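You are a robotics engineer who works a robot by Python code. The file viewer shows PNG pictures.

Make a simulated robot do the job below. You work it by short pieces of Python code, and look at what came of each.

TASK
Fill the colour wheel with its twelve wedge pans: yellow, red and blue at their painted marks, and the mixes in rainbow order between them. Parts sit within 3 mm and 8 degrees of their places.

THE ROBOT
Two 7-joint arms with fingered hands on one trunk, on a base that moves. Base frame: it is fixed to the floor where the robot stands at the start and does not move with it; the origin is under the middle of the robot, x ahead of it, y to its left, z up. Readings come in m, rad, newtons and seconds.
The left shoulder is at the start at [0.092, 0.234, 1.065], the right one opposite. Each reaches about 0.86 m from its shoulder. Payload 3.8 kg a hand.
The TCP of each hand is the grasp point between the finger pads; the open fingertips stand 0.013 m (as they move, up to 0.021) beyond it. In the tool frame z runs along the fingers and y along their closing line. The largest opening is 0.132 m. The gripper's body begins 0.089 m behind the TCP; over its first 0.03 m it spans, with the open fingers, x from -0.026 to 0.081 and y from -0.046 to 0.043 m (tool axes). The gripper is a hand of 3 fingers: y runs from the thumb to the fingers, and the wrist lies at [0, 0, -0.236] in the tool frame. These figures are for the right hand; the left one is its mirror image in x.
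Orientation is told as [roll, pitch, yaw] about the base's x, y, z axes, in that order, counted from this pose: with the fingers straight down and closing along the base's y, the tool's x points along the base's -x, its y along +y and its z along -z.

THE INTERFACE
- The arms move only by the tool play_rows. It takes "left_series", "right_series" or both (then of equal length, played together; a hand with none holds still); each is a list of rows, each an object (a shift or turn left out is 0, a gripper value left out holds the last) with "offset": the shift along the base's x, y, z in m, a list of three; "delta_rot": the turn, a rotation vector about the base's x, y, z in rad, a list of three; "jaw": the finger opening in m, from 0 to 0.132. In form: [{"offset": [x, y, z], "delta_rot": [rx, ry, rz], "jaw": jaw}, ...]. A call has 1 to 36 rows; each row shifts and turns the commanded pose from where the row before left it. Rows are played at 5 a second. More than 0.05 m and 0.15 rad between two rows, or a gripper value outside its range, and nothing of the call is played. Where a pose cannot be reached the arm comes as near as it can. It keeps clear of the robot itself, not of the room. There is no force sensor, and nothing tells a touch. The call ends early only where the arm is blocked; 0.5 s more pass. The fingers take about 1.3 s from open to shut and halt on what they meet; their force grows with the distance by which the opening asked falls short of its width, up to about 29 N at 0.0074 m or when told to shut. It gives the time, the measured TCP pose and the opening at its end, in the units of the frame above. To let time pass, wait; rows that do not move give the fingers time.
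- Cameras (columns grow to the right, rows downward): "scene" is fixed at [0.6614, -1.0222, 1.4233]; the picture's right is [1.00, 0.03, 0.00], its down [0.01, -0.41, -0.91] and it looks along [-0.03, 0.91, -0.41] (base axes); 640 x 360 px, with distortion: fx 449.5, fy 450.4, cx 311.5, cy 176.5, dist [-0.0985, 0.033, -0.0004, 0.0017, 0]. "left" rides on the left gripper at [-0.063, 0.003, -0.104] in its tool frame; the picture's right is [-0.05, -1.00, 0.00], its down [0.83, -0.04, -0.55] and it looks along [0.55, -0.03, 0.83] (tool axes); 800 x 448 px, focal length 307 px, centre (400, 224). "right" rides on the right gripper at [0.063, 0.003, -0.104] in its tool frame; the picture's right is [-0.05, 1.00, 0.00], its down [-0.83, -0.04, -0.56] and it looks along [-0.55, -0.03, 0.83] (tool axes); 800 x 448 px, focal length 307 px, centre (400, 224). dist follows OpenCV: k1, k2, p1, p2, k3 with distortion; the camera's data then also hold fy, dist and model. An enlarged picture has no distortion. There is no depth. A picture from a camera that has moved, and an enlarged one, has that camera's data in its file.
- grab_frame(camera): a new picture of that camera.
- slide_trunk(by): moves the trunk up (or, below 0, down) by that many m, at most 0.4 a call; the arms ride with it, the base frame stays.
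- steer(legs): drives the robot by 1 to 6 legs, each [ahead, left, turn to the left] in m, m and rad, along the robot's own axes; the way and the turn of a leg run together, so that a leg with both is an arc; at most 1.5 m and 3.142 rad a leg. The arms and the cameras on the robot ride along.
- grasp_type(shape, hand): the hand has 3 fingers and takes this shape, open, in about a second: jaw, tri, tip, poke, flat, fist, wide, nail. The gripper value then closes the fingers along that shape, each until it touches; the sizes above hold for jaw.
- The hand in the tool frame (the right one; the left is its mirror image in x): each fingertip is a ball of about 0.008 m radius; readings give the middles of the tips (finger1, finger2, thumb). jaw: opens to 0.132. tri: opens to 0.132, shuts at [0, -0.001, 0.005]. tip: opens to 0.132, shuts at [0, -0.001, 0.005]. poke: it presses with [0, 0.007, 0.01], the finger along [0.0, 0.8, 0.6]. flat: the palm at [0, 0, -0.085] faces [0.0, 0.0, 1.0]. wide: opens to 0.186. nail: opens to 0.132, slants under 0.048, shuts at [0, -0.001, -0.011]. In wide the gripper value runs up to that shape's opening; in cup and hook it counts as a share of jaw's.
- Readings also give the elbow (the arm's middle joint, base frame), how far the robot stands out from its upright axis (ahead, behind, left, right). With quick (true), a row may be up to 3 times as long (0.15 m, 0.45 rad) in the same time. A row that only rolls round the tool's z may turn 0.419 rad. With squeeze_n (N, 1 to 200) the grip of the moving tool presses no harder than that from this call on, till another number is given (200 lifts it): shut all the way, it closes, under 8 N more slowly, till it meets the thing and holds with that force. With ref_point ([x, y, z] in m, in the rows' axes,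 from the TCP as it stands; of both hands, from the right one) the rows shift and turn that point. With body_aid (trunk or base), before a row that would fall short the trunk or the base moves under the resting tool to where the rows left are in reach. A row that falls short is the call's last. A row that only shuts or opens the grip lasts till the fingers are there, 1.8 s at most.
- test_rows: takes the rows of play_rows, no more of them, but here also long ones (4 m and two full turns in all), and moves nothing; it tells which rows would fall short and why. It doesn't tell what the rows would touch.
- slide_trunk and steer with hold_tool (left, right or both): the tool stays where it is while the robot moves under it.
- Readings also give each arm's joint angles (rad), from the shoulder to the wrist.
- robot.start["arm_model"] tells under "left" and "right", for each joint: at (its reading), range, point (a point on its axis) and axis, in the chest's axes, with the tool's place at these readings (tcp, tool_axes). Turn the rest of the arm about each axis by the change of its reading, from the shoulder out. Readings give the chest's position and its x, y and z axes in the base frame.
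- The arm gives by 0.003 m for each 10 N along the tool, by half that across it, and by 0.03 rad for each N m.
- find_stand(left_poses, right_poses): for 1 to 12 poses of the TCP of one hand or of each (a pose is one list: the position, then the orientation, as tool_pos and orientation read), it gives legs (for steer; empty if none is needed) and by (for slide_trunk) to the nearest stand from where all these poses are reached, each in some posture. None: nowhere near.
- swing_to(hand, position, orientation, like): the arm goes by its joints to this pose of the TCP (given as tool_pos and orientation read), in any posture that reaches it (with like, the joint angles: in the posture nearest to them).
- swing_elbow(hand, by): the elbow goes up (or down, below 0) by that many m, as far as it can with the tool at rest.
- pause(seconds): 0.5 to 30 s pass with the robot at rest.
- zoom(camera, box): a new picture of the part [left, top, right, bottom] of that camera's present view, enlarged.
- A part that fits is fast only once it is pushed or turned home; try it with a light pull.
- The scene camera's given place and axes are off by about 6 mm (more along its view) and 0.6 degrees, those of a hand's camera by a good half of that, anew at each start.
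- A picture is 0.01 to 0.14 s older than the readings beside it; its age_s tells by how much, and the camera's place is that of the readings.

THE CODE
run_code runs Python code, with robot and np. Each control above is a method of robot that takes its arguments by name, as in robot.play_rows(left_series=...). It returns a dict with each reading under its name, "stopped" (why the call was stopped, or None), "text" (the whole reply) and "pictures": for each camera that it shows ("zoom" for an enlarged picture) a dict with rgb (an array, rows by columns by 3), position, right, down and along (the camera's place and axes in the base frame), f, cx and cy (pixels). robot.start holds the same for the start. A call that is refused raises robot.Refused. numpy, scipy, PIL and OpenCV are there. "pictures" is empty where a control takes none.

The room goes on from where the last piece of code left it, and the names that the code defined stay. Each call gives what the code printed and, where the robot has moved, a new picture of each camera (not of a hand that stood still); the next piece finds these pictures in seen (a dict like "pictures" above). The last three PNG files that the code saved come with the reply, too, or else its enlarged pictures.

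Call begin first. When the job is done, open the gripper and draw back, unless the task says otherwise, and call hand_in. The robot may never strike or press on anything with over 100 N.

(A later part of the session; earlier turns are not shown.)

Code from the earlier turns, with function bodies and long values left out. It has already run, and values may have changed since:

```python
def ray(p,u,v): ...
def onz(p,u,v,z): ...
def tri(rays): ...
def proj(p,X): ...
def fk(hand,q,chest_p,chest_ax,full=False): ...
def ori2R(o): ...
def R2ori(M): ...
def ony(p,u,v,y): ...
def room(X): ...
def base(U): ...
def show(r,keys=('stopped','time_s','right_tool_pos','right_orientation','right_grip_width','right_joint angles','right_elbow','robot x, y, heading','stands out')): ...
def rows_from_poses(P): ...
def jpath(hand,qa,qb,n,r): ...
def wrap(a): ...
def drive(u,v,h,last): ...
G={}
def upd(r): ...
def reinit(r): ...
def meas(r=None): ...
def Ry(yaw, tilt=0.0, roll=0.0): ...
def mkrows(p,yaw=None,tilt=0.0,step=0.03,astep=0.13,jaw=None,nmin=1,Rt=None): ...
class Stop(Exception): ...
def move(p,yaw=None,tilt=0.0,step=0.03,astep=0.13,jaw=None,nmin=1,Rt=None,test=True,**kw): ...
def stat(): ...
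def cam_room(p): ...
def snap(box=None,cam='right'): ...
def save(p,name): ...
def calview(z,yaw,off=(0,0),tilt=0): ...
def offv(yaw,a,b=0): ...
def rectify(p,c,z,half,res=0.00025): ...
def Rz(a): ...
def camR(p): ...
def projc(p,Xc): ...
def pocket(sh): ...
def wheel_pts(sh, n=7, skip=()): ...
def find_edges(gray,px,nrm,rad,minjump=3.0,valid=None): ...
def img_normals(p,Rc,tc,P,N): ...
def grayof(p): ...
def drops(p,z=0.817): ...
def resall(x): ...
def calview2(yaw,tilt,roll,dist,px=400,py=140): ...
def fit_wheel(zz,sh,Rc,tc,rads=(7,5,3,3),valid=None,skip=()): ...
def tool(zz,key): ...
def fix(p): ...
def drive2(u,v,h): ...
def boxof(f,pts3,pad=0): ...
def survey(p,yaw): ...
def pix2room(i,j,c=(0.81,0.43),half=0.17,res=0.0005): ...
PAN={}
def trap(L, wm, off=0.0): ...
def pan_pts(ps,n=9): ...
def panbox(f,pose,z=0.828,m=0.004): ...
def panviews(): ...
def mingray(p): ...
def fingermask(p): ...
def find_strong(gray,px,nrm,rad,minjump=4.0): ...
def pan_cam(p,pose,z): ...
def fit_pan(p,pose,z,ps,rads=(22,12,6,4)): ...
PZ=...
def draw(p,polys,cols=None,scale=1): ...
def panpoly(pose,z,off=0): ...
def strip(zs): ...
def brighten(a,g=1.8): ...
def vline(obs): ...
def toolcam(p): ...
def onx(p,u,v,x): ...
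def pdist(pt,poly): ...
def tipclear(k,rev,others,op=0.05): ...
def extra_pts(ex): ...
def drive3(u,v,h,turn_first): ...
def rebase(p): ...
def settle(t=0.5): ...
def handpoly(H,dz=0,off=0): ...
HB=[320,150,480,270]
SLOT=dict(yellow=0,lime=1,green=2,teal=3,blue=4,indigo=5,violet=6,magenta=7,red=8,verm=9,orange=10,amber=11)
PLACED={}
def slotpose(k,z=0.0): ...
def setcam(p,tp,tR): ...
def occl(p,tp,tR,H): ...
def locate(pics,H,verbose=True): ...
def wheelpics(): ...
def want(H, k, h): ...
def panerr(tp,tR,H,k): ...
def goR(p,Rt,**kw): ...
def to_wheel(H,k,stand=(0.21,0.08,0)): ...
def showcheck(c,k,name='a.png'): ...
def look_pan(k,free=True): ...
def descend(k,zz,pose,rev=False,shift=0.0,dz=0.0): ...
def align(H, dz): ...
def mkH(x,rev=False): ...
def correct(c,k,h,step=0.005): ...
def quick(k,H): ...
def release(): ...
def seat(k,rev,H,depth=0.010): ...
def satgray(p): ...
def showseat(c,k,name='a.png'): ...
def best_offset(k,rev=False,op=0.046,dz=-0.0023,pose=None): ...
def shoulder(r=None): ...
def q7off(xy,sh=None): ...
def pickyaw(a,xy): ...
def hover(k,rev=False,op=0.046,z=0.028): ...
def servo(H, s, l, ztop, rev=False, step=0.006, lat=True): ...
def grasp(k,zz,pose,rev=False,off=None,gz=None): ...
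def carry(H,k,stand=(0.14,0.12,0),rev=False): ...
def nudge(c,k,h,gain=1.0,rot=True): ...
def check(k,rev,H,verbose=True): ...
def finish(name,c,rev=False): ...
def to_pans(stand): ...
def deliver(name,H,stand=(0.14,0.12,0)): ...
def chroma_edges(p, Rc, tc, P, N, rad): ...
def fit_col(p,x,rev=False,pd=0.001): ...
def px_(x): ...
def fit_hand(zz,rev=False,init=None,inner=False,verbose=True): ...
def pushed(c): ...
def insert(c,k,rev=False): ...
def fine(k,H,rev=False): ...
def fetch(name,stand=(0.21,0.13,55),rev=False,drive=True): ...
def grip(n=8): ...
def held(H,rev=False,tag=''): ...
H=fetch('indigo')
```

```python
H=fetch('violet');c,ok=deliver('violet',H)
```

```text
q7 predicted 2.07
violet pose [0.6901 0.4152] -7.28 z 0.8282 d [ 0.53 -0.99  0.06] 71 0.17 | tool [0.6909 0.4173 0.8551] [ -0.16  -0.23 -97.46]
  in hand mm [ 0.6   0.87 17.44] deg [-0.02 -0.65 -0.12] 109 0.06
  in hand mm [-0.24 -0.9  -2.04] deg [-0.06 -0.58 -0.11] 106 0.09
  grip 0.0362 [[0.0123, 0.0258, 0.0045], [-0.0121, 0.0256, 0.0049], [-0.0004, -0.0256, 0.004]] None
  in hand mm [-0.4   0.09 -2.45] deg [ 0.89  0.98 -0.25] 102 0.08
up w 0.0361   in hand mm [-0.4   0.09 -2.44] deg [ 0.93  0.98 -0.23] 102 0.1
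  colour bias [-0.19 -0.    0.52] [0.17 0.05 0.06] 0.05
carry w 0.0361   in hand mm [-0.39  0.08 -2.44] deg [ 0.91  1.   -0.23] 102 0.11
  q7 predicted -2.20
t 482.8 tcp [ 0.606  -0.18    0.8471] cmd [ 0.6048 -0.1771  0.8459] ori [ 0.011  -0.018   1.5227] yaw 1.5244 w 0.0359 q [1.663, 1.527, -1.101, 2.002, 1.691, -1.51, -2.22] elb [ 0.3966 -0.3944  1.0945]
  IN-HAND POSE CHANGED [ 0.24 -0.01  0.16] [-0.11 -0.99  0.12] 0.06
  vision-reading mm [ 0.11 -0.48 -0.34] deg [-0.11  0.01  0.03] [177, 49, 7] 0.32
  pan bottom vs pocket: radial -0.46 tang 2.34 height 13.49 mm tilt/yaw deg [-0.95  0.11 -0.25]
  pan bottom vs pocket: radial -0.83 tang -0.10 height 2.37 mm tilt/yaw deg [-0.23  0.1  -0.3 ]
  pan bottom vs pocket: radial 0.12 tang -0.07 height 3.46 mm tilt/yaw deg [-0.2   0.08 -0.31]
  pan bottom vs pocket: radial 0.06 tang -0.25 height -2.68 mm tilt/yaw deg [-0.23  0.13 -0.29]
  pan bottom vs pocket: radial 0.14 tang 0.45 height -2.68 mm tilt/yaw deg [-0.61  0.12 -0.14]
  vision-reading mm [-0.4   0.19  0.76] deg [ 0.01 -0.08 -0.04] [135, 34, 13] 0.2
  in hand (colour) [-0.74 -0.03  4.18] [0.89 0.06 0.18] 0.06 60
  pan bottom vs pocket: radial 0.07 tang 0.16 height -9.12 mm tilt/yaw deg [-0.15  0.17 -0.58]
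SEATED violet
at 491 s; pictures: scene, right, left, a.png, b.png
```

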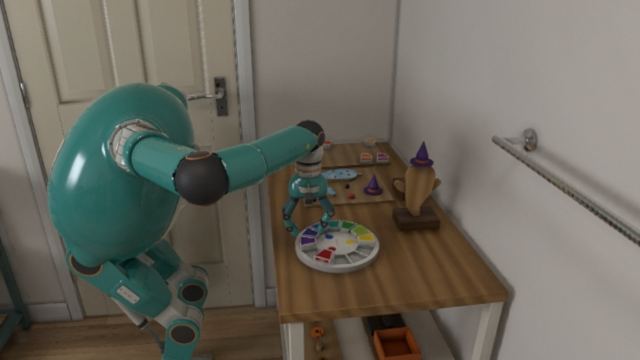

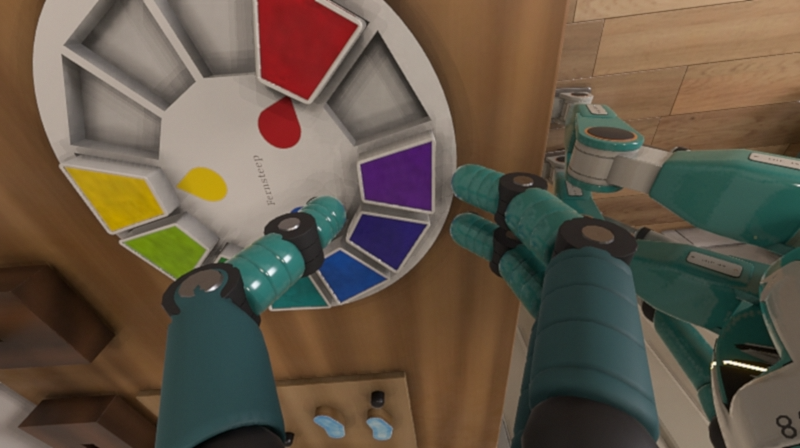

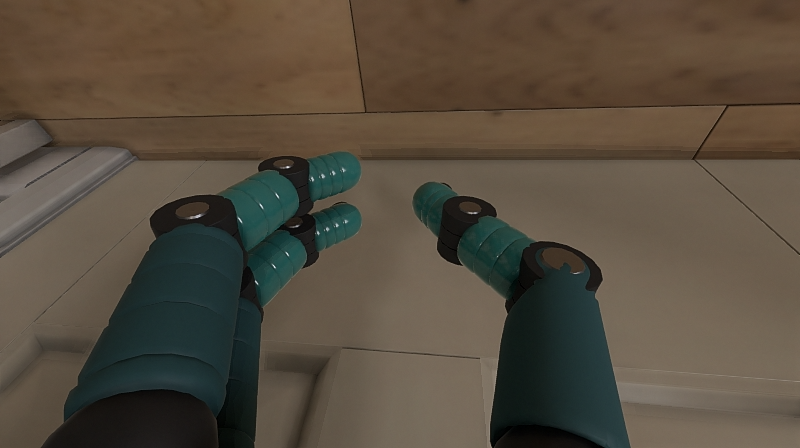

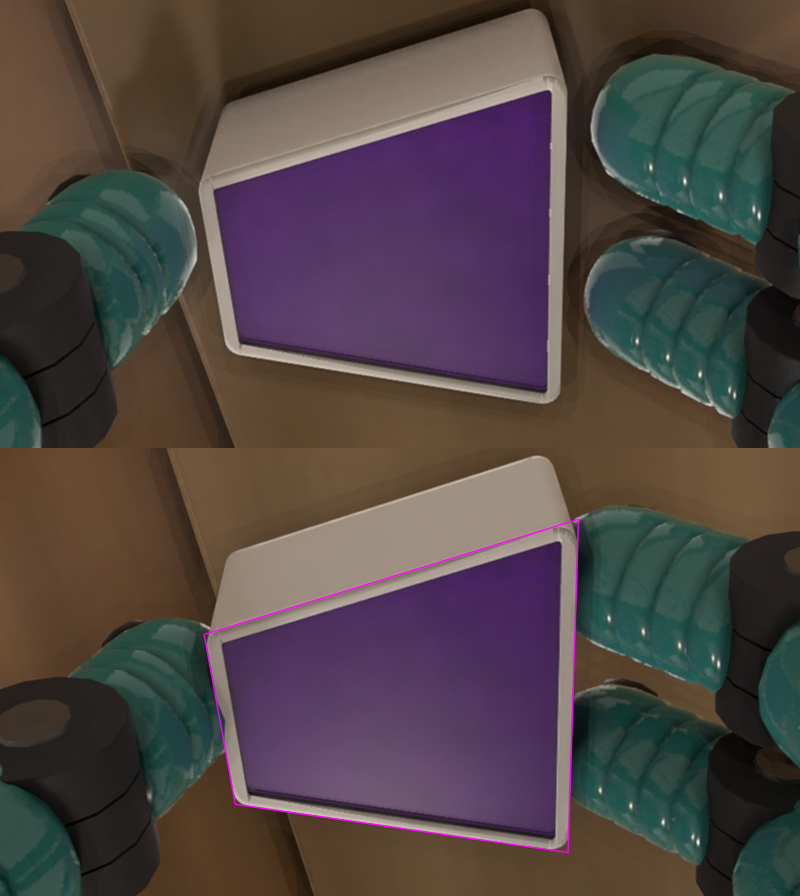

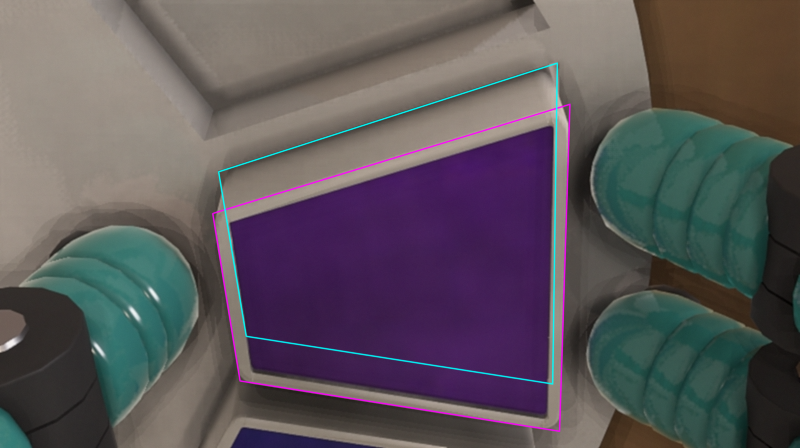

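```python
H=fetch('orange',(0.17,0.19,48));stat();c,ok=deliver('orange',H)
```

```text
q7 predicted 2.82
orange pose [0.8751 0.3514] -95.16 z 0.8293 d [ 0.07 -1.06  0.02] 72 0.1 | tool [0.8746 0.3523 0.8564] [  0.18  -0.01 174.68]
  in hand mm [ 0.56 -1.09 15.75] deg [ 0.27 -0.35 -0.12] 120 0.12
  in hand mm [-0.32  0.28 -0.93] deg [ 0.3  -0.3  -0.11] 120 0.15
  in hand mm [-0.28  0.35 -1.95] deg [ 0.28 -0.3  -0.12] 120 0.12
  grip 0.0356 [[0.0122, 0.0244, 0.0041], [-0.0119, 0.0261, 0.0058], [0.0005, -0.0262, 0.004]] None
  in hand mm [-0.54 -0.17 -2.52] deg [ 0.82  0.12 -1.12] 117 0.17
up w 0.0356   in hand mm [-0.55 -0.17 -2.5 ] deg [ 0.81  0.12 -1.14] 113 0.18
  colour bias [-0.26 -0.    0.6 ] [ 0.08 -0.08  0.01] 0.04
t 514.1 tcp [0.8763 0.3532 0.865 ] cmd [0.8758 0.3524 0.866 ] ori [0.001  0.     3.0489] yaw -3.2317 w 0.0356 q [1.848, 1.388, -1.299, 1.279, 1.709, -1.557, 2.819] elb [0.7293 0.0916 1.1043]
carry w 0.0356   in hand mm [-0.5  -0.21 -2.56] deg [ 0.89  0.17 -1.09] 104 0.11
  q7 predicted 1.60
t 523.2 tcp [ 0.7102 -0.243   0.8456] cmd [ 0.7104 -0.2434  0.8458] ori [ 0.016  -0.     -2.6823] yaw -2.6801 w 0.0356 q [1.792, 1.367, -1.248, 1.475, 1.656, -1.527, 1.623] elb [ 0.4378 -0.3605  1.0927]
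  vision-reading mm [ 0.24  0.52 -0.13] deg [-0.08 -0.01  0.05] [103, 53, 39] 0.21
  pan bottom vs pocket: radial -0.11 tang 0.49 height 12.41 mm tilt/yaw deg [-0.12 -0.54 -0.13]
  pan bottom vs pocket: radial 0.83 tang 0.03 height 3.19 mm tilt/yaw deg [-0.12 -0.56 -0.12]
  pan bottom vs pocket: radial -0.51 tang -0.29 height 2.05 mm tilt/yaw deg [-0.13 -0.53 -0.14]
  pan bottom vs pocket: radial -0.47 tang -0.29 height 0.91 mm tilt/yaw deg [-0.12 -0.54 -0.12]
  pan bottom vs pocket: radial 0.33 tang -0.73 height 2.76 mm tilt/yaw deg [-0.06 -0.57 -0.12]
  pan bottom vs pocket: radial -0.53 tang -0.12 height 2.59 mm tilt/yaw deg [-0.12 -0.52 -0.13]
  pan bottom vs pocket: radial -0.48 tang -0.17 height 2.58 mm tilt/yaw deg [-0.12 -0.53 -0.12]
  pan bottom vs pocket: radial -0.05 tang 0.49 height -0.40 mm tilt/yaw deg [-0.12 -0.52 -0.13]
  pan bottom vs pocket: radial 0.09 tang 0.42 height -2.53 mm tilt/yaw deg [-0.14 -0.54 -0.11]
  vision-reading mm [-0.42  0.5  -0.4 ] deg [-0.1   0.03  0.09] [70, 42, 38] 0.23
  in hand (colour) [-0.36 -0.67  3.98] [ 0.79 -0.35 -1.06] 0.05 60
  pan bottom vs pocket: radial -0.15 tang 0.13 height -8.92 mm tilt/yaw deg [-0.46 -0.21 -0.15]
SEATED orange
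at 535 s; pictures: scene, right, left, a.png, b.png
```

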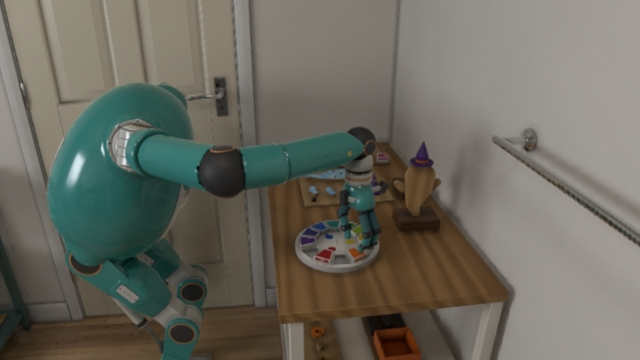

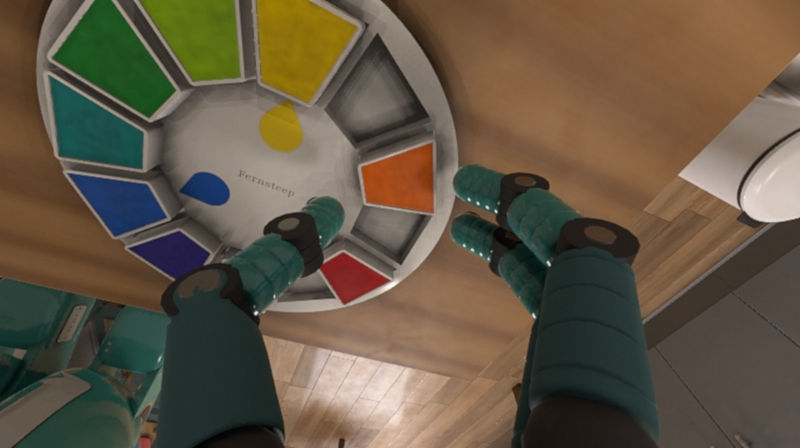

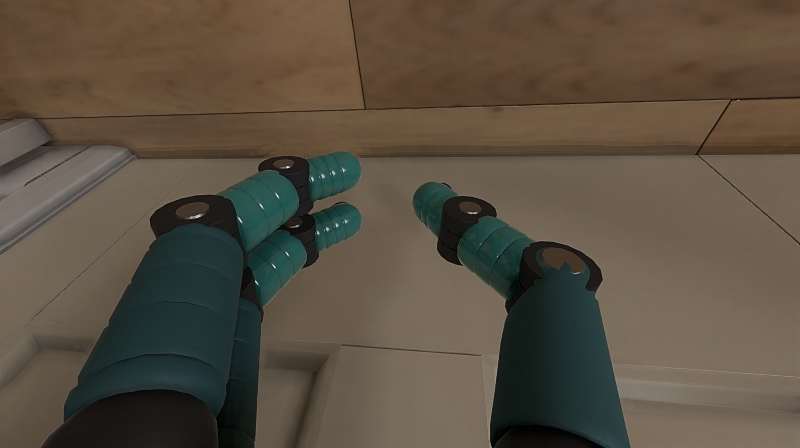

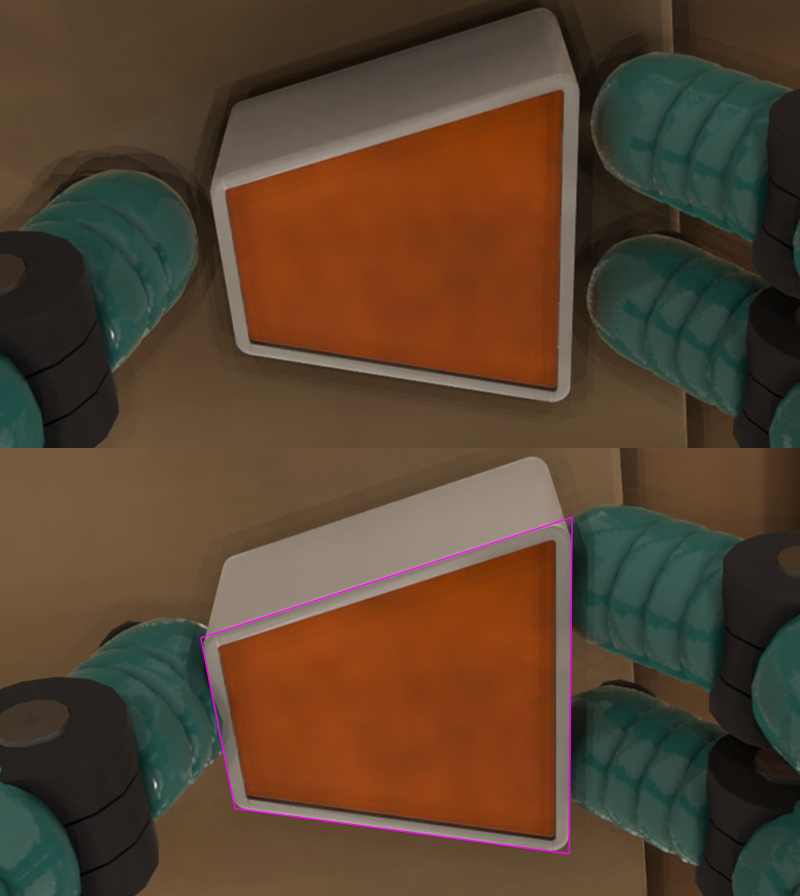

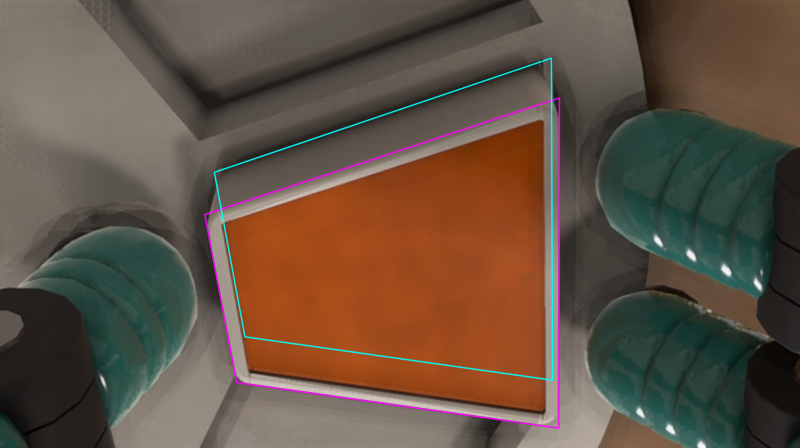

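```python
to_pans((0.21,0.13,55))
k='verm';pose=PAN[k];yaw=pickyaw(pose[2]-np.pi/2,pose)
move([pose[0],0.44,0.89],yaw,jaw=0.046);move([pose[0],pose[1]-0.015,PZ+0.028],yaw,step=0.012);settle()
zz,pose,m=look_pan(k);stat()
H=grasp(k,zz,pose,off=(0,-0.001,0,0,0));save(np.vstack([G['pre']['p']['rgb'],draw(H['p'],[handpoly(H)])]),'a.png');stat()
move([G['p'][0],0.45,0.866],step=0.012);H=held(H)
```

```text
q7 predicted 0.26
verm pose [0.76  0.502] 77.63 z 0.8273 d [ 0.64 -0.47  0.12] 67 0.09 | tool [0.7595 0.4889 0.8537] [ -0.09  -0.14 -12.44]
t 546.0 tcp [0.7587 0.4888 0.8538] cmd [0.7594 0.4875 0.8557] ori [-0.001  -0.002  -0.2163] yaw -0.2181 w 0.0456 q [1.859, 1.108, -1.199, 1.356, 1.602, -1.614, 0.29] elb [0.7491 0.1927 1.0794]
  in hand mm [-1.05  0.42 16.55] deg [ 0.4  -0.15  0.03] 120 0.07
  in hand mm [ 0.02  1.96 -2.56] deg [ 0.31 -0.08 -0.01] 120 0.11
  grip 0.0366 [[0.0111, 0.0252, 0.0046], [-0.0124, 0.0245, 0.0057], [0.0005, -0.0262, 0.0043]] None
  in hand mm [ 0.03 -0.3  -3.15] deg [0.8  0.33 0.03] 119 0.08
up w 0.0366   in hand mm [ 0.02 -0.3  -3.13] deg [0.83 0.33 0.02] 119 0.06
t 552.6 tcp [0.7608 0.4989 0.8662] cmd [0.7607 0.5002 0.866 ] ori [ 0.005  -0.001  -0.2163] yaw -0.216 w 0.0366 q [1.892, 1.087, -1.206, 1.311, 1.611, -1.625, 0.272] elb [0.7487 0.2019 1.0849]
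 w 0.0366   in hand mm [ 0.01 -0.3  -3.12] deg [0.83 0.37 0.02] 119 0.06
at 554 s; pictures: scene, right, left, a.png
```

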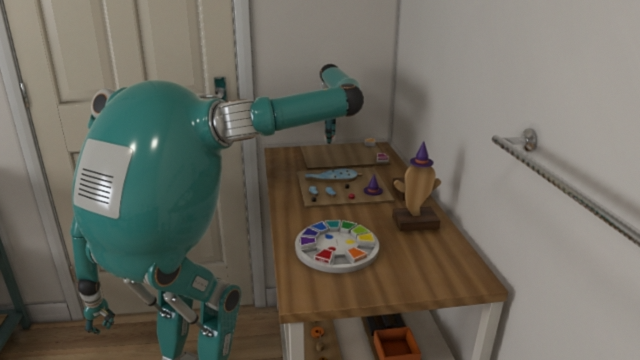

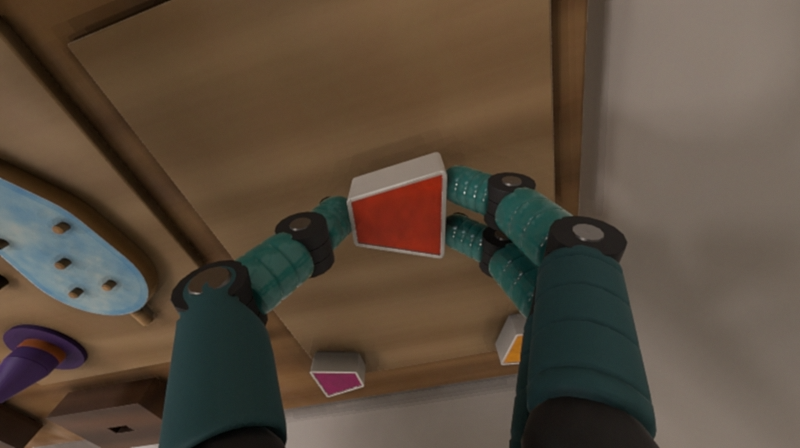

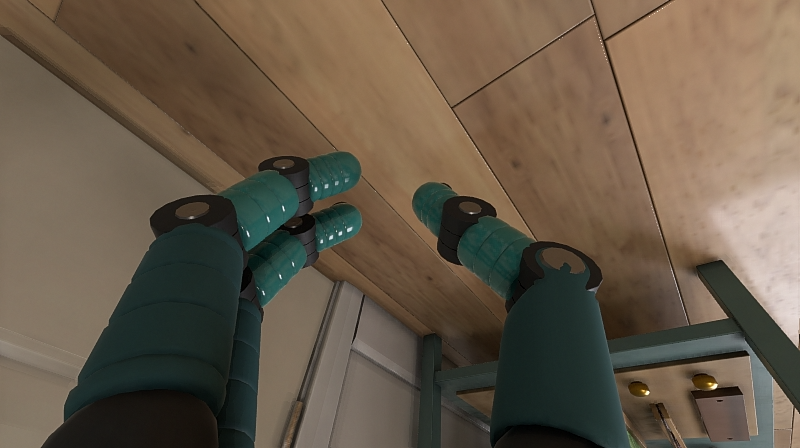

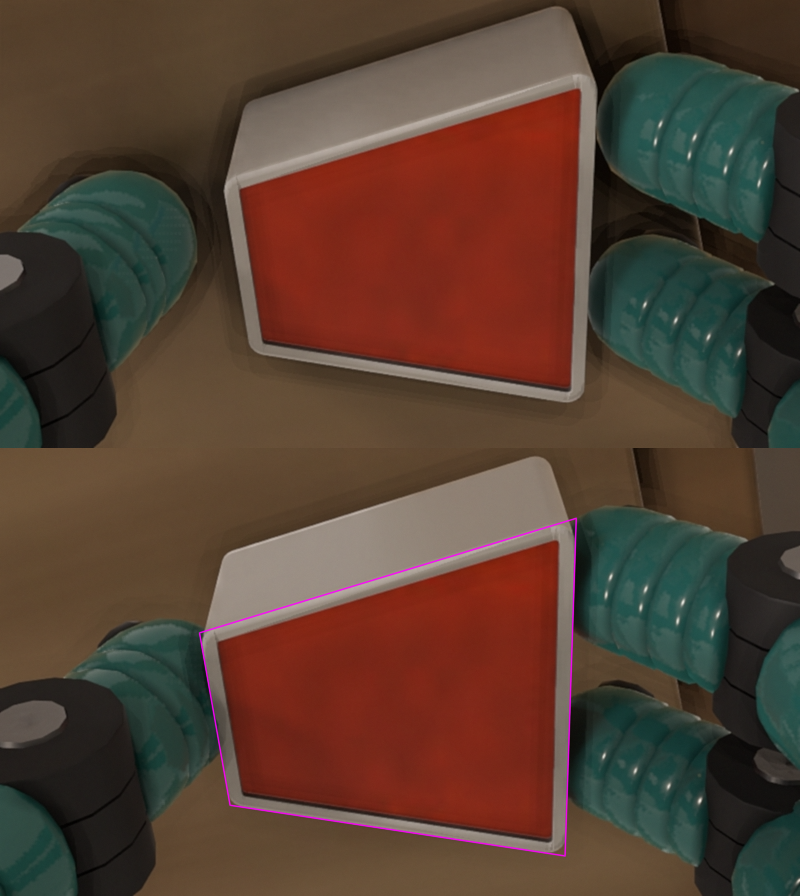

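```python
c,ok=deliver('verm',H);showcheck(c,9)
```

```text
carry w 0.0366   in hand mm [ 0.   -0.3  -3.13] deg [0.83 0.42 0.01] 119 0.09
  q7 predicted 2.18
t 564.9 tcp [ 0.6731 -0.2521  0.8454] cmd [ 0.6735 -0.252   0.8452] ori [ 0.015  -0.001   3.0969] yaw -3.1834 w 0.0367 q [1.731, 1.499, -1.222, 1.658, 1.677, -1.504, 2.19] elb [ 0.4095 -0.3859  1.1029]
  IN-HAND POSE CHANGED [-0.02  0.03 -0.07] [-0.03 -1.03  0.13] 0.05
  vision-reading mm [-0.35 -0.    0.15] deg [-0.1   0.04  0.04] [71, 17, 33] 0.22
  pan bottom vs pocket: radial 0.05 tang -0.78 height 13.11 mm tilt/yaw deg [-0.71 -0.21 -0.24]
  pan bottom vs pocket: radial 0.27 tang -0.34 height 2.57 mm tilt/yaw deg [-0.17 -0.27 -0.25]
  pan bottom vs pocket: radial -0.98 tang -0.15 height -0.61 mm tilt/yaw deg [-0.2  -0.41 -0.27]
  IN-HAND POSE CHANGED [ 0.06  0.46 -0.27] [ 0.35 -0.45 -0.1 ] 0.05
  pan bottom vs pocket: radial -0.64 tang -0.16 height -1.77 mm tilt/yaw deg [-0.6  -0.09 -0.2 ]
NOT RELEASED
at 569 s; pictures: scene, right, left, a.png
```

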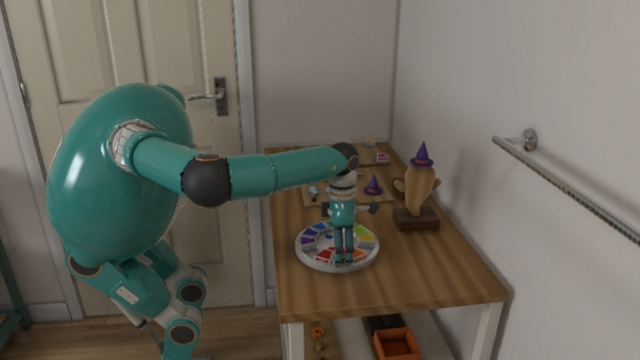

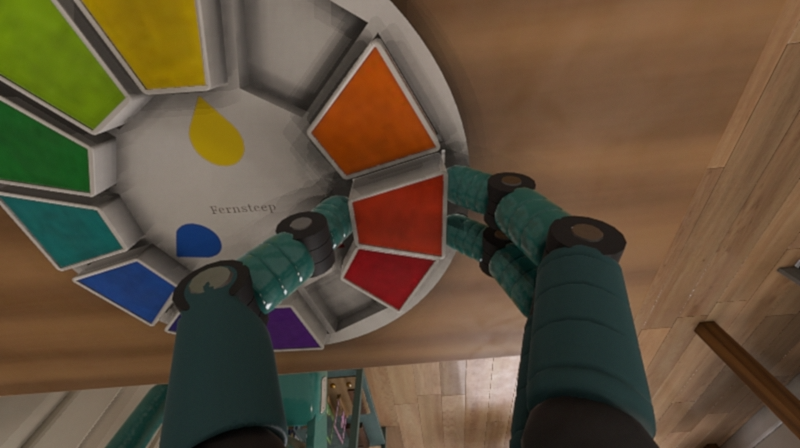

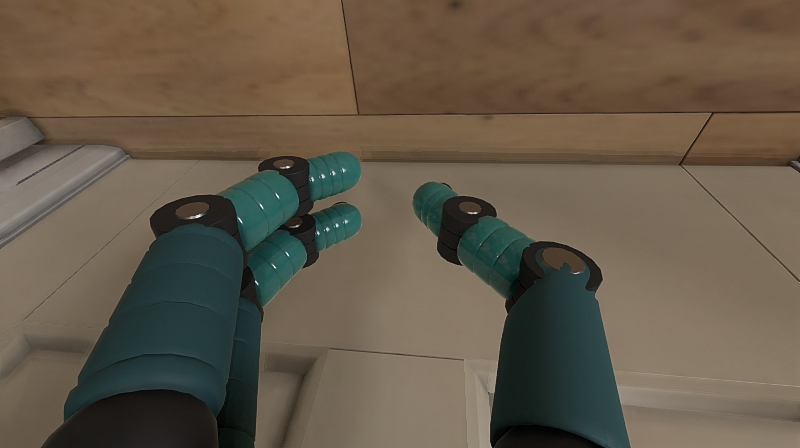

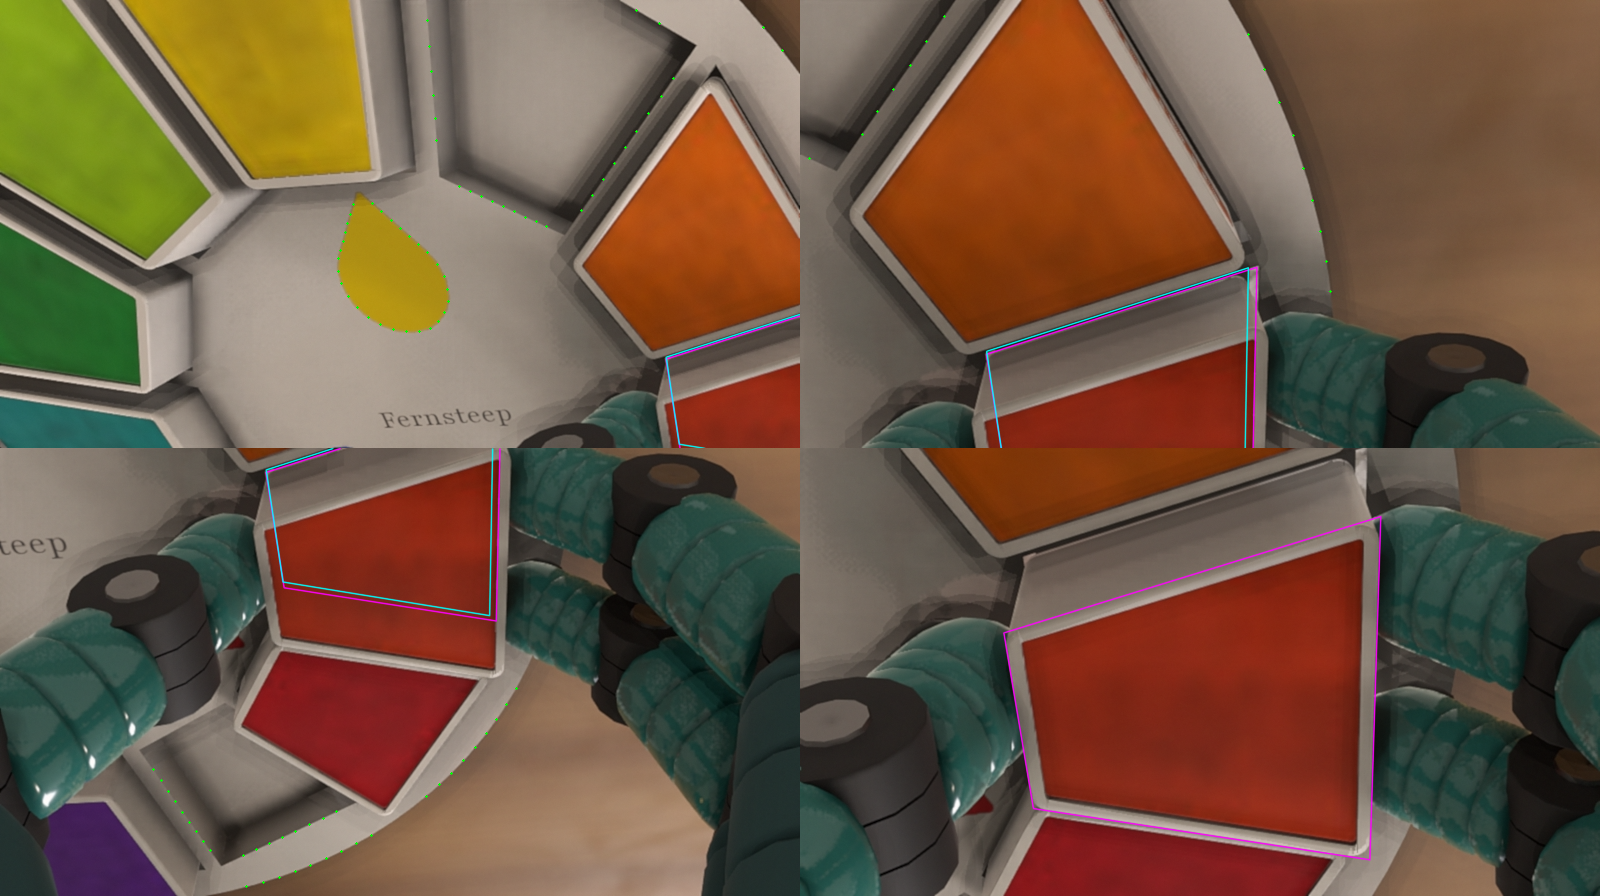

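```python
nudge(c,9,-0.0024,gain=0.9,rot=False);c=check(9,False,c['H'],False)
def letgo(name,c,rev=False):
    k=SLOT[name];release();c=seat(k,rev,c['H'],0.0088);showseat(c,k,'b.png')
    ok=c['d'][2]<-0.0078 and np.abs(c['a'][:2]).max()<0.025
    print('SEATED' if ok else 'NOT SEATED',name)
    PLACED[name]=k;move(G['p']+[0,0,0.03],Rt=G['R'],step=0.008);return c,ok
if c['d'][2]<-0.0016 and not pushed(c): c,ok=letgo('verm',c)
```

```text
IN-HAND POSE CHANGED [-0.1  -0.4   0.37] [-1.02  0.29 -0.1 ] 0.05
  pan bottom vs pocket: radial -0.51 tang 0.19 height -2.73 mm tilt/yaw deg [-0.31 -0.98 -0.05]
  vision-reading mm [ 0.17 -0.08 -0.17] deg [-0.31  0.03 -0.01] [59, 16, 37] 0.2
  in hand (colour) [0.07 0.16 3.04] [ 0.83 -0.91  0.02] 0.04 60
  pan bottom vs pocket: radial -0.34 tang 0.18 height -8.85 mm tilt/yaw deg [-0.43 -0.24 -0.13]
SEATED verm
at 573 s; pictures: scene, right, b.png
```

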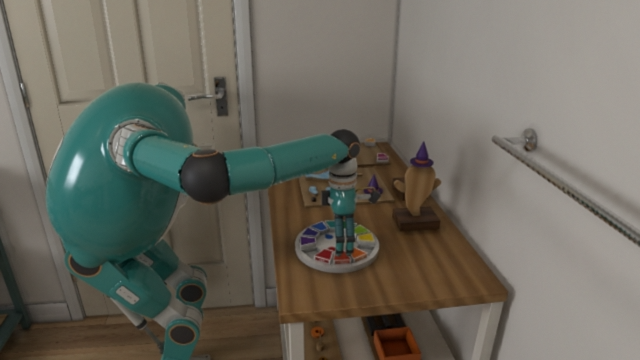

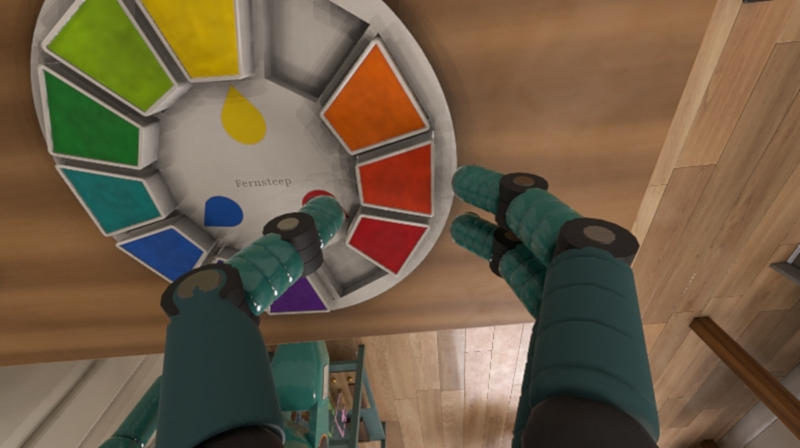

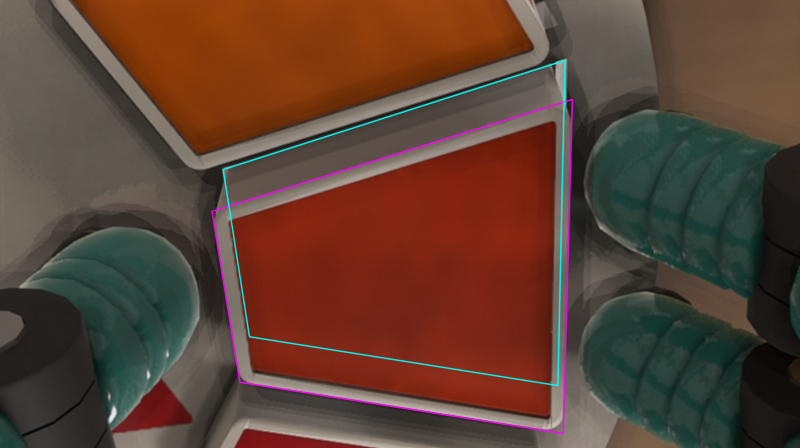

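```python
to_pans((0.22,0.18,58))
k='magenta';zz,pose=hover(k,True);stat()
def pregrasp(k,zz,pose,rev,gz=-0.002):
    rebase(zz);a=pose[2]+(np.pi if rev else 0);yaw=G['yaw']+wrap(a-np.pi/2-G['yaw'])
    move(np.r_[pose[:2],zz['pz']+0.016],yaw,step=0.008);settle()
    H=fit_hand(snap(HB),rev,[0,0,0.016,0,0,0])
    if H['m']>0.4 or np.abs(H['t']-[0,0,0.016]).max()>0.003: raise Stop('unexpected pan pose')
    H=servo(H,0,0,gz,rev)
    for i in range(3):
        if abs(H['t'][0])>0.0005 or abs(H['t'][2]-gz)>0.0009: H=servo(H,0,0,gz,rev)
    return H
H=pregrasp(k,zz,pose,True);save(draw(H['p'],[handpoly(H)]),'a.png')
```

```text
q7 predicted -0.38
magenta pose [0.9332 0.3459] -92.27 z 0.8283 d [0.35 0.17 0.03] 72 0.08 | tool [0.9341 0.3462 0.8577] [ 0.15 -0.23 -2.05]
t 586.0 tcp [0.9344 0.3461 0.8571] cmd [0.9329 0.3457 0.8557] ori [ 0.002  -0.004  -0.0353] yaw -0.0402 w 0.0453 q [1.606, 1.674, -1.161, 1.405, 1.752, -1.494, -0.384] elb [0.7838 0.0844 1.1107]
  in hand mm [-0.59 -0.12 15.4 ] deg [ 0.01 -0.61 -0.32] 120 0.13
  in hand mm [ 0.41 -0.03 -2.47] deg [ 0.02 -0.53 -0.35] 120 0.14
at 589 s; pictures: scene, right, left, a.png
```

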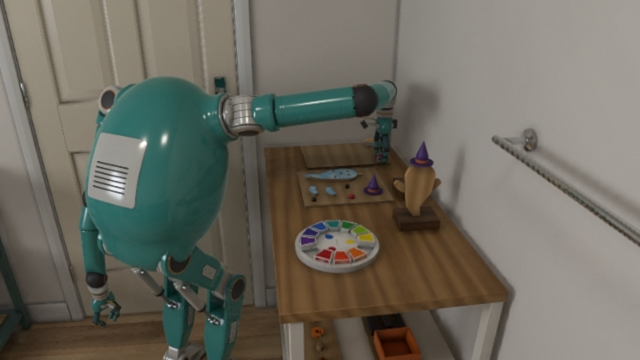

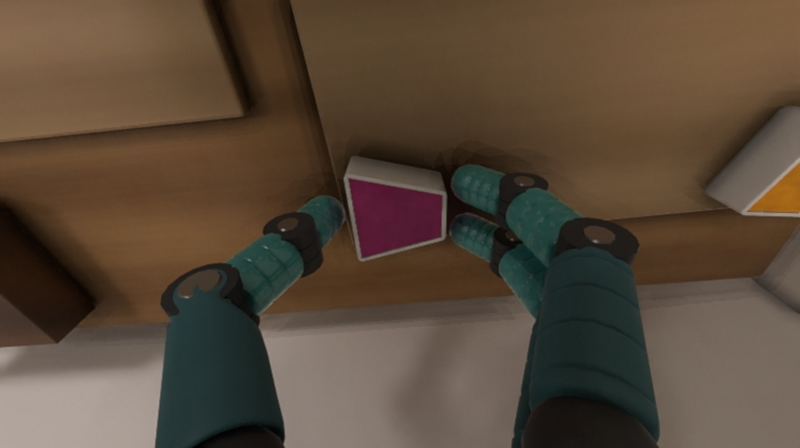

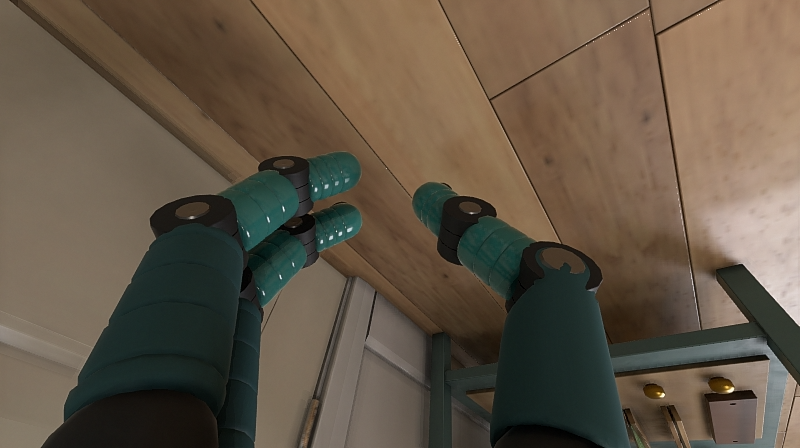

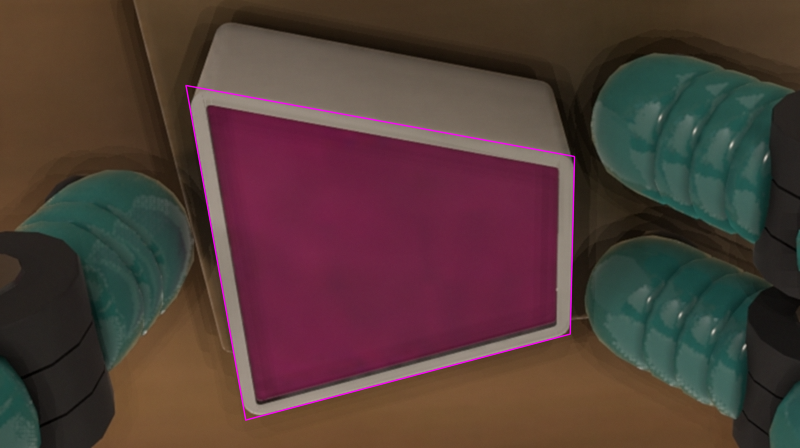

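```python
def relocate(k,H,xy,yaw):
    z0=G['p'][2];grip(5);H=fit_hand(snap(HB),True,H['x'])
    move(G['p']+[0,0,0.004],step=0.002);H=held(H,True,'lift')
    mid=G['p'][:2]+(np.array(xy)-G['p'][:2])*0.5
    move([mid[0],mid[1],z0+0.005],step=0.012);H=held(H,True,'mid')
    move([xy[0],xy[1],z0+0.005],yaw,step=0.012,astep=0.08);settle();H=held(H,True,'end')
    f=fix(snap());rebase(f)
    move([G['p'][0],G['p'][1],PZ+H['t'][2]+0.0003],step=0.0015);settle()
    release();H=fit_hand(snap(HB),True,H['x']);f=fix(snap())
    c=f['ap']+f['aR']@H['t'];d=f['aR']@H['R'][:,0];PAN[k]=np.array([c[0],c[1],np.arctan2(d[1],d[0])]);print(k,PAN[k],c[2])
    move(G['p']+[0,0,0.03],step=0.008);return H
H=relocate('magenta',H,(0.80,0.38),1.3);save(draw(H['p'],[handpoly(H)]),'a.png');stat()
```

```text
grip 0.035 [[0.0128, 0.0251, 0.0055], [-0.0117, 0.0259, 0.0047], [0.0004, -0.0254, 0.004]] None
  in hand mm [ 0.53 -0.15 -2.57] deg [ 0.17 -1.   -1.08] 120 0.14
lift w 0.0352   in hand mm [ 0.58 -0.15 -2.52] deg [ 0.27 -1.37 -1.09] 120 0.17
mid w 0.0352   in hand mm [ 0.57 -0.15 -2.51] deg [ 0.28 -1.37 -1.09] 120 0.16
end w 0.0352   in hand mm [ 0.56 -0.15 -2.47] deg [ 0.25 -1.4  -1.13] 120 0.12
  in hand mm [ 0.4  -0.2  -1.98] deg [-0.13 -0.2  -1.03] 120 0.12
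magenta [ 0.8007  0.3795 -0.2573] 0.8282787908605681
t 601.5 tcp [0.8008 0.3798 0.8551] cmd [0.7994 0.3802 0.8555] ori [0.001  0.001  1.2957] yaw 1.2958 w 0.0446 q [1.573, 1.681, -1.063, 1.873, 1.721, -1.487, -1.251] elb [0.7839 0.0814 1.1113]
at 602 s; pictures: scene, right, a.png
```

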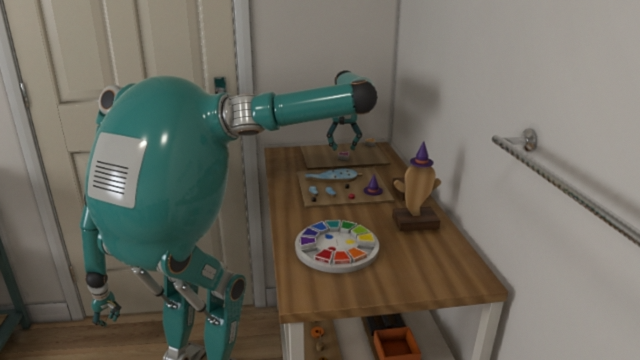

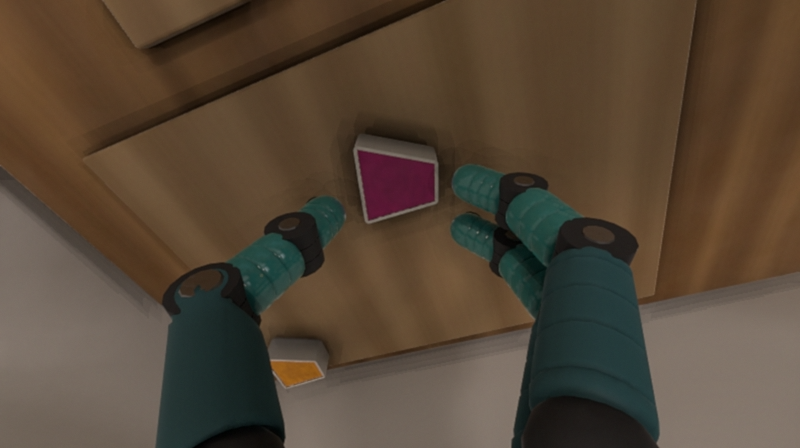

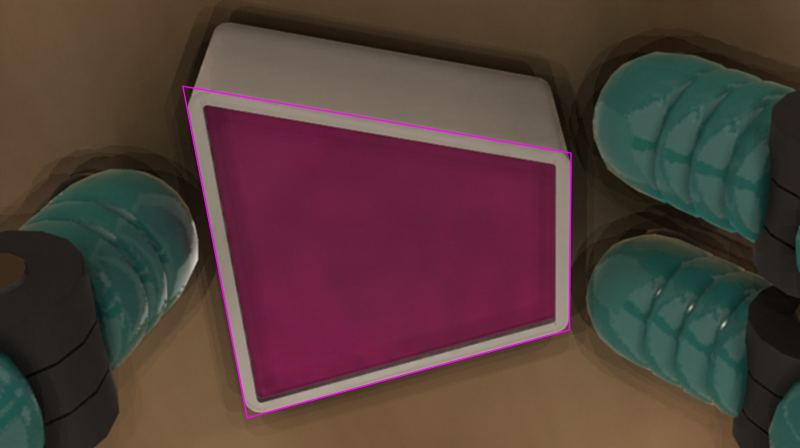

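```python
move([0.78,0.37,0.90],step=0.015,jaw=0.05)
drive3(0.23,0.22,60,True);stat()
k='amber';zz,pose=hover(k,True);stat()
H=pregrasp(k,zz,pose,True);save(draw(H['p'],[handpoly(H)]),'a.png')
```

```text
t 604.4 tcp [0.7781 0.4266 0.9005] cmd [0.7781 0.4266 0.9005] ori [-0.     -0.002   1.3357] yaw 1.3357 w 0.0484 q [1.628, 1.733, -1.0, 1.944, 1.792, -1.58, -1.203] elb [0.7874 0.1258 1.127 ]
  q7 predicted -1.83
amber pose [0.9297 0.5083] -7.84 z 0.8283 d [ 0.81  0.06 -0.01] 72 0.1 | tool [0.9295 0.5079 0.8564] [ 0.21  0.21 82.24]
t 608.1 tcp [0.9294 0.508  0.8562] cmd [0.9289 0.5083 0.8557] ori [0.004  0.003  1.4357] yaw 1.4343 w 0.0468 q [1.693, 1.34, -1.073, 1.082, 1.595, -1.625, -1.813] elb [0.7954 0.2399 1.0743]
  in hand mm [ 0.51 -0.21 15.97] deg [-0.29 -0.44  0.08] 120 0.13
  in hand mm [-0.08  0.75 -1.72] deg [-0.26 -0.31  0.08] 120 0.12
at 611 s; pictures: scene, right, left, a.png
```

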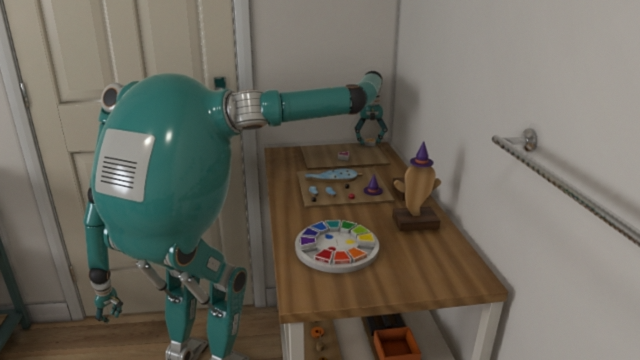

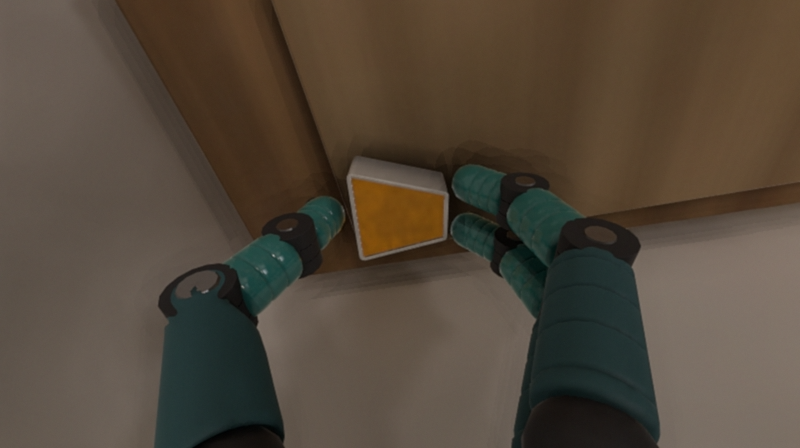

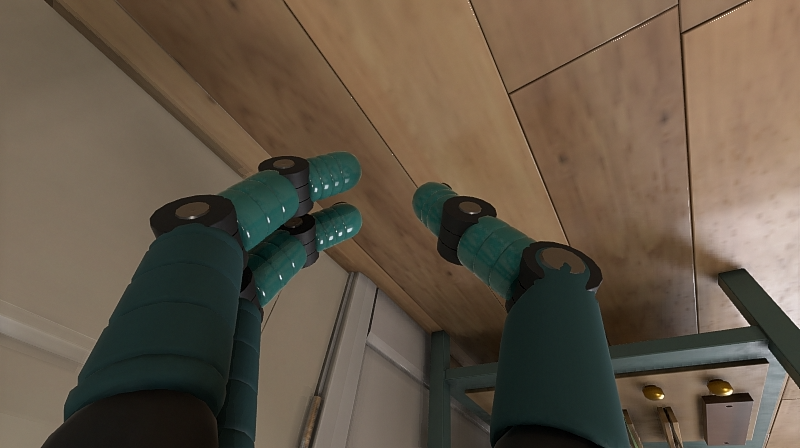

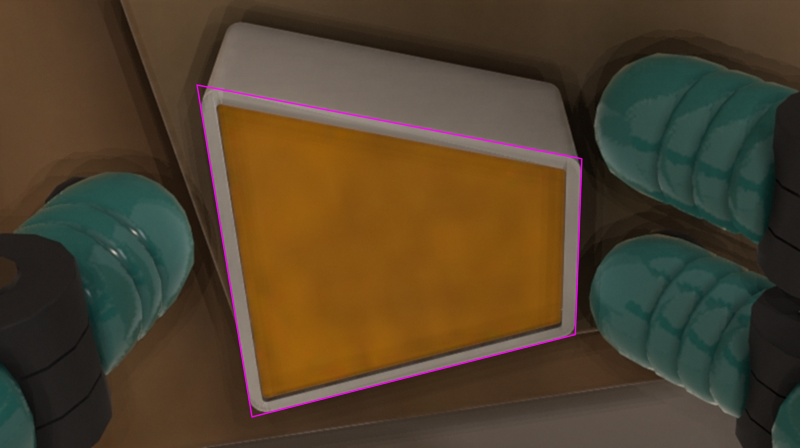

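```python
H=relocate('amber',H,(0.87,0.435),1.3)
move([0.84,0.41,0.89],step=0.015,jaw=0.05)
H=fetch('magenta',drive=False);stat()
```

```text
grip 0.0364 [[0.0109, 0.0249, 0.0057], [-0.012, 0.025, 0.0052], [0.0, -0.0262, 0.0041]] None
  in hand mm [-0.21 -0.79 -1.8 ] deg [-0.37 -0.42 -0.73] 118 0.12
lift w 0.0365   in hand mm [-0.19 -0.81 -1.74] deg [-0.52 -0.73 -0.81] 118 0.11
mid w 0.0365   in hand mm [-0.06 -0.83 -1.8 ] deg [-0.75 -1.05 -0.92] 118 0.15
end w 0.0365   in hand mm [ 0.02 -0.83 -1.89] deg [-0.75 -1.12 -0.93] 118 0.2
  in hand mm [-0.09 -0.79 -3.02] deg [-0.13  0.22 -0.8 ] 120 0.18
amber [ 0.8704  0.4357 -0.2589] 0.8278887542737271
  q7 predicted 1.85
magenta pose [0.8009 0.3798] -14.86 z 0.8284 d [ 0.2   0.29 -0.12] 72 0.12 | tool [0.8018 0.3812 0.8566] [   0.12   -0.41 -104.65]
  in hand mm [-0.44 -0.6  14.82] deg [ 0.16 -0.41  0.25] 120 0.08
  in hand mm [ 0.24  0.61 -0.63] deg [ 0.14 -0.33  0.24] 120 0.09
  in hand mm [ 0.14  0.49 -1.95] deg [ 0.11 -0.32  0.22] 120 0.09
  grip 0.0357 [[0.0122, 0.0251, 0.0043], [-0.0122, 0.0263, 0.005], [0.0006, -0.0266, 0.0041]] None
  in hand mm [-0.1  -0.08 -2.13] deg [ 0.48  0.9  -0.26] 115 0.12
up w 0.0357   in hand mm [-0.13 -0.08 -2.1 ] deg [ 0.44  0.96 -0.27] 100 0.09
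  colour bias [-0.26 -0.    0.57] [ 0.06 -0.14  0.01] 0.04
t 637.1 tcp [0.7994 0.3789 0.8655] cmd [0.8002 0.3795 0.866 ] ori [ 0.001   0.002  -1.8263] yaw -1.8302 w 0.0357 q [1.384, 1.887, -0.935, 2.002, 1.799, -1.408, 1.84] elb [0.7744 0.0854 1.1439]
at 637 s; pictures: scene, right, a.png
```

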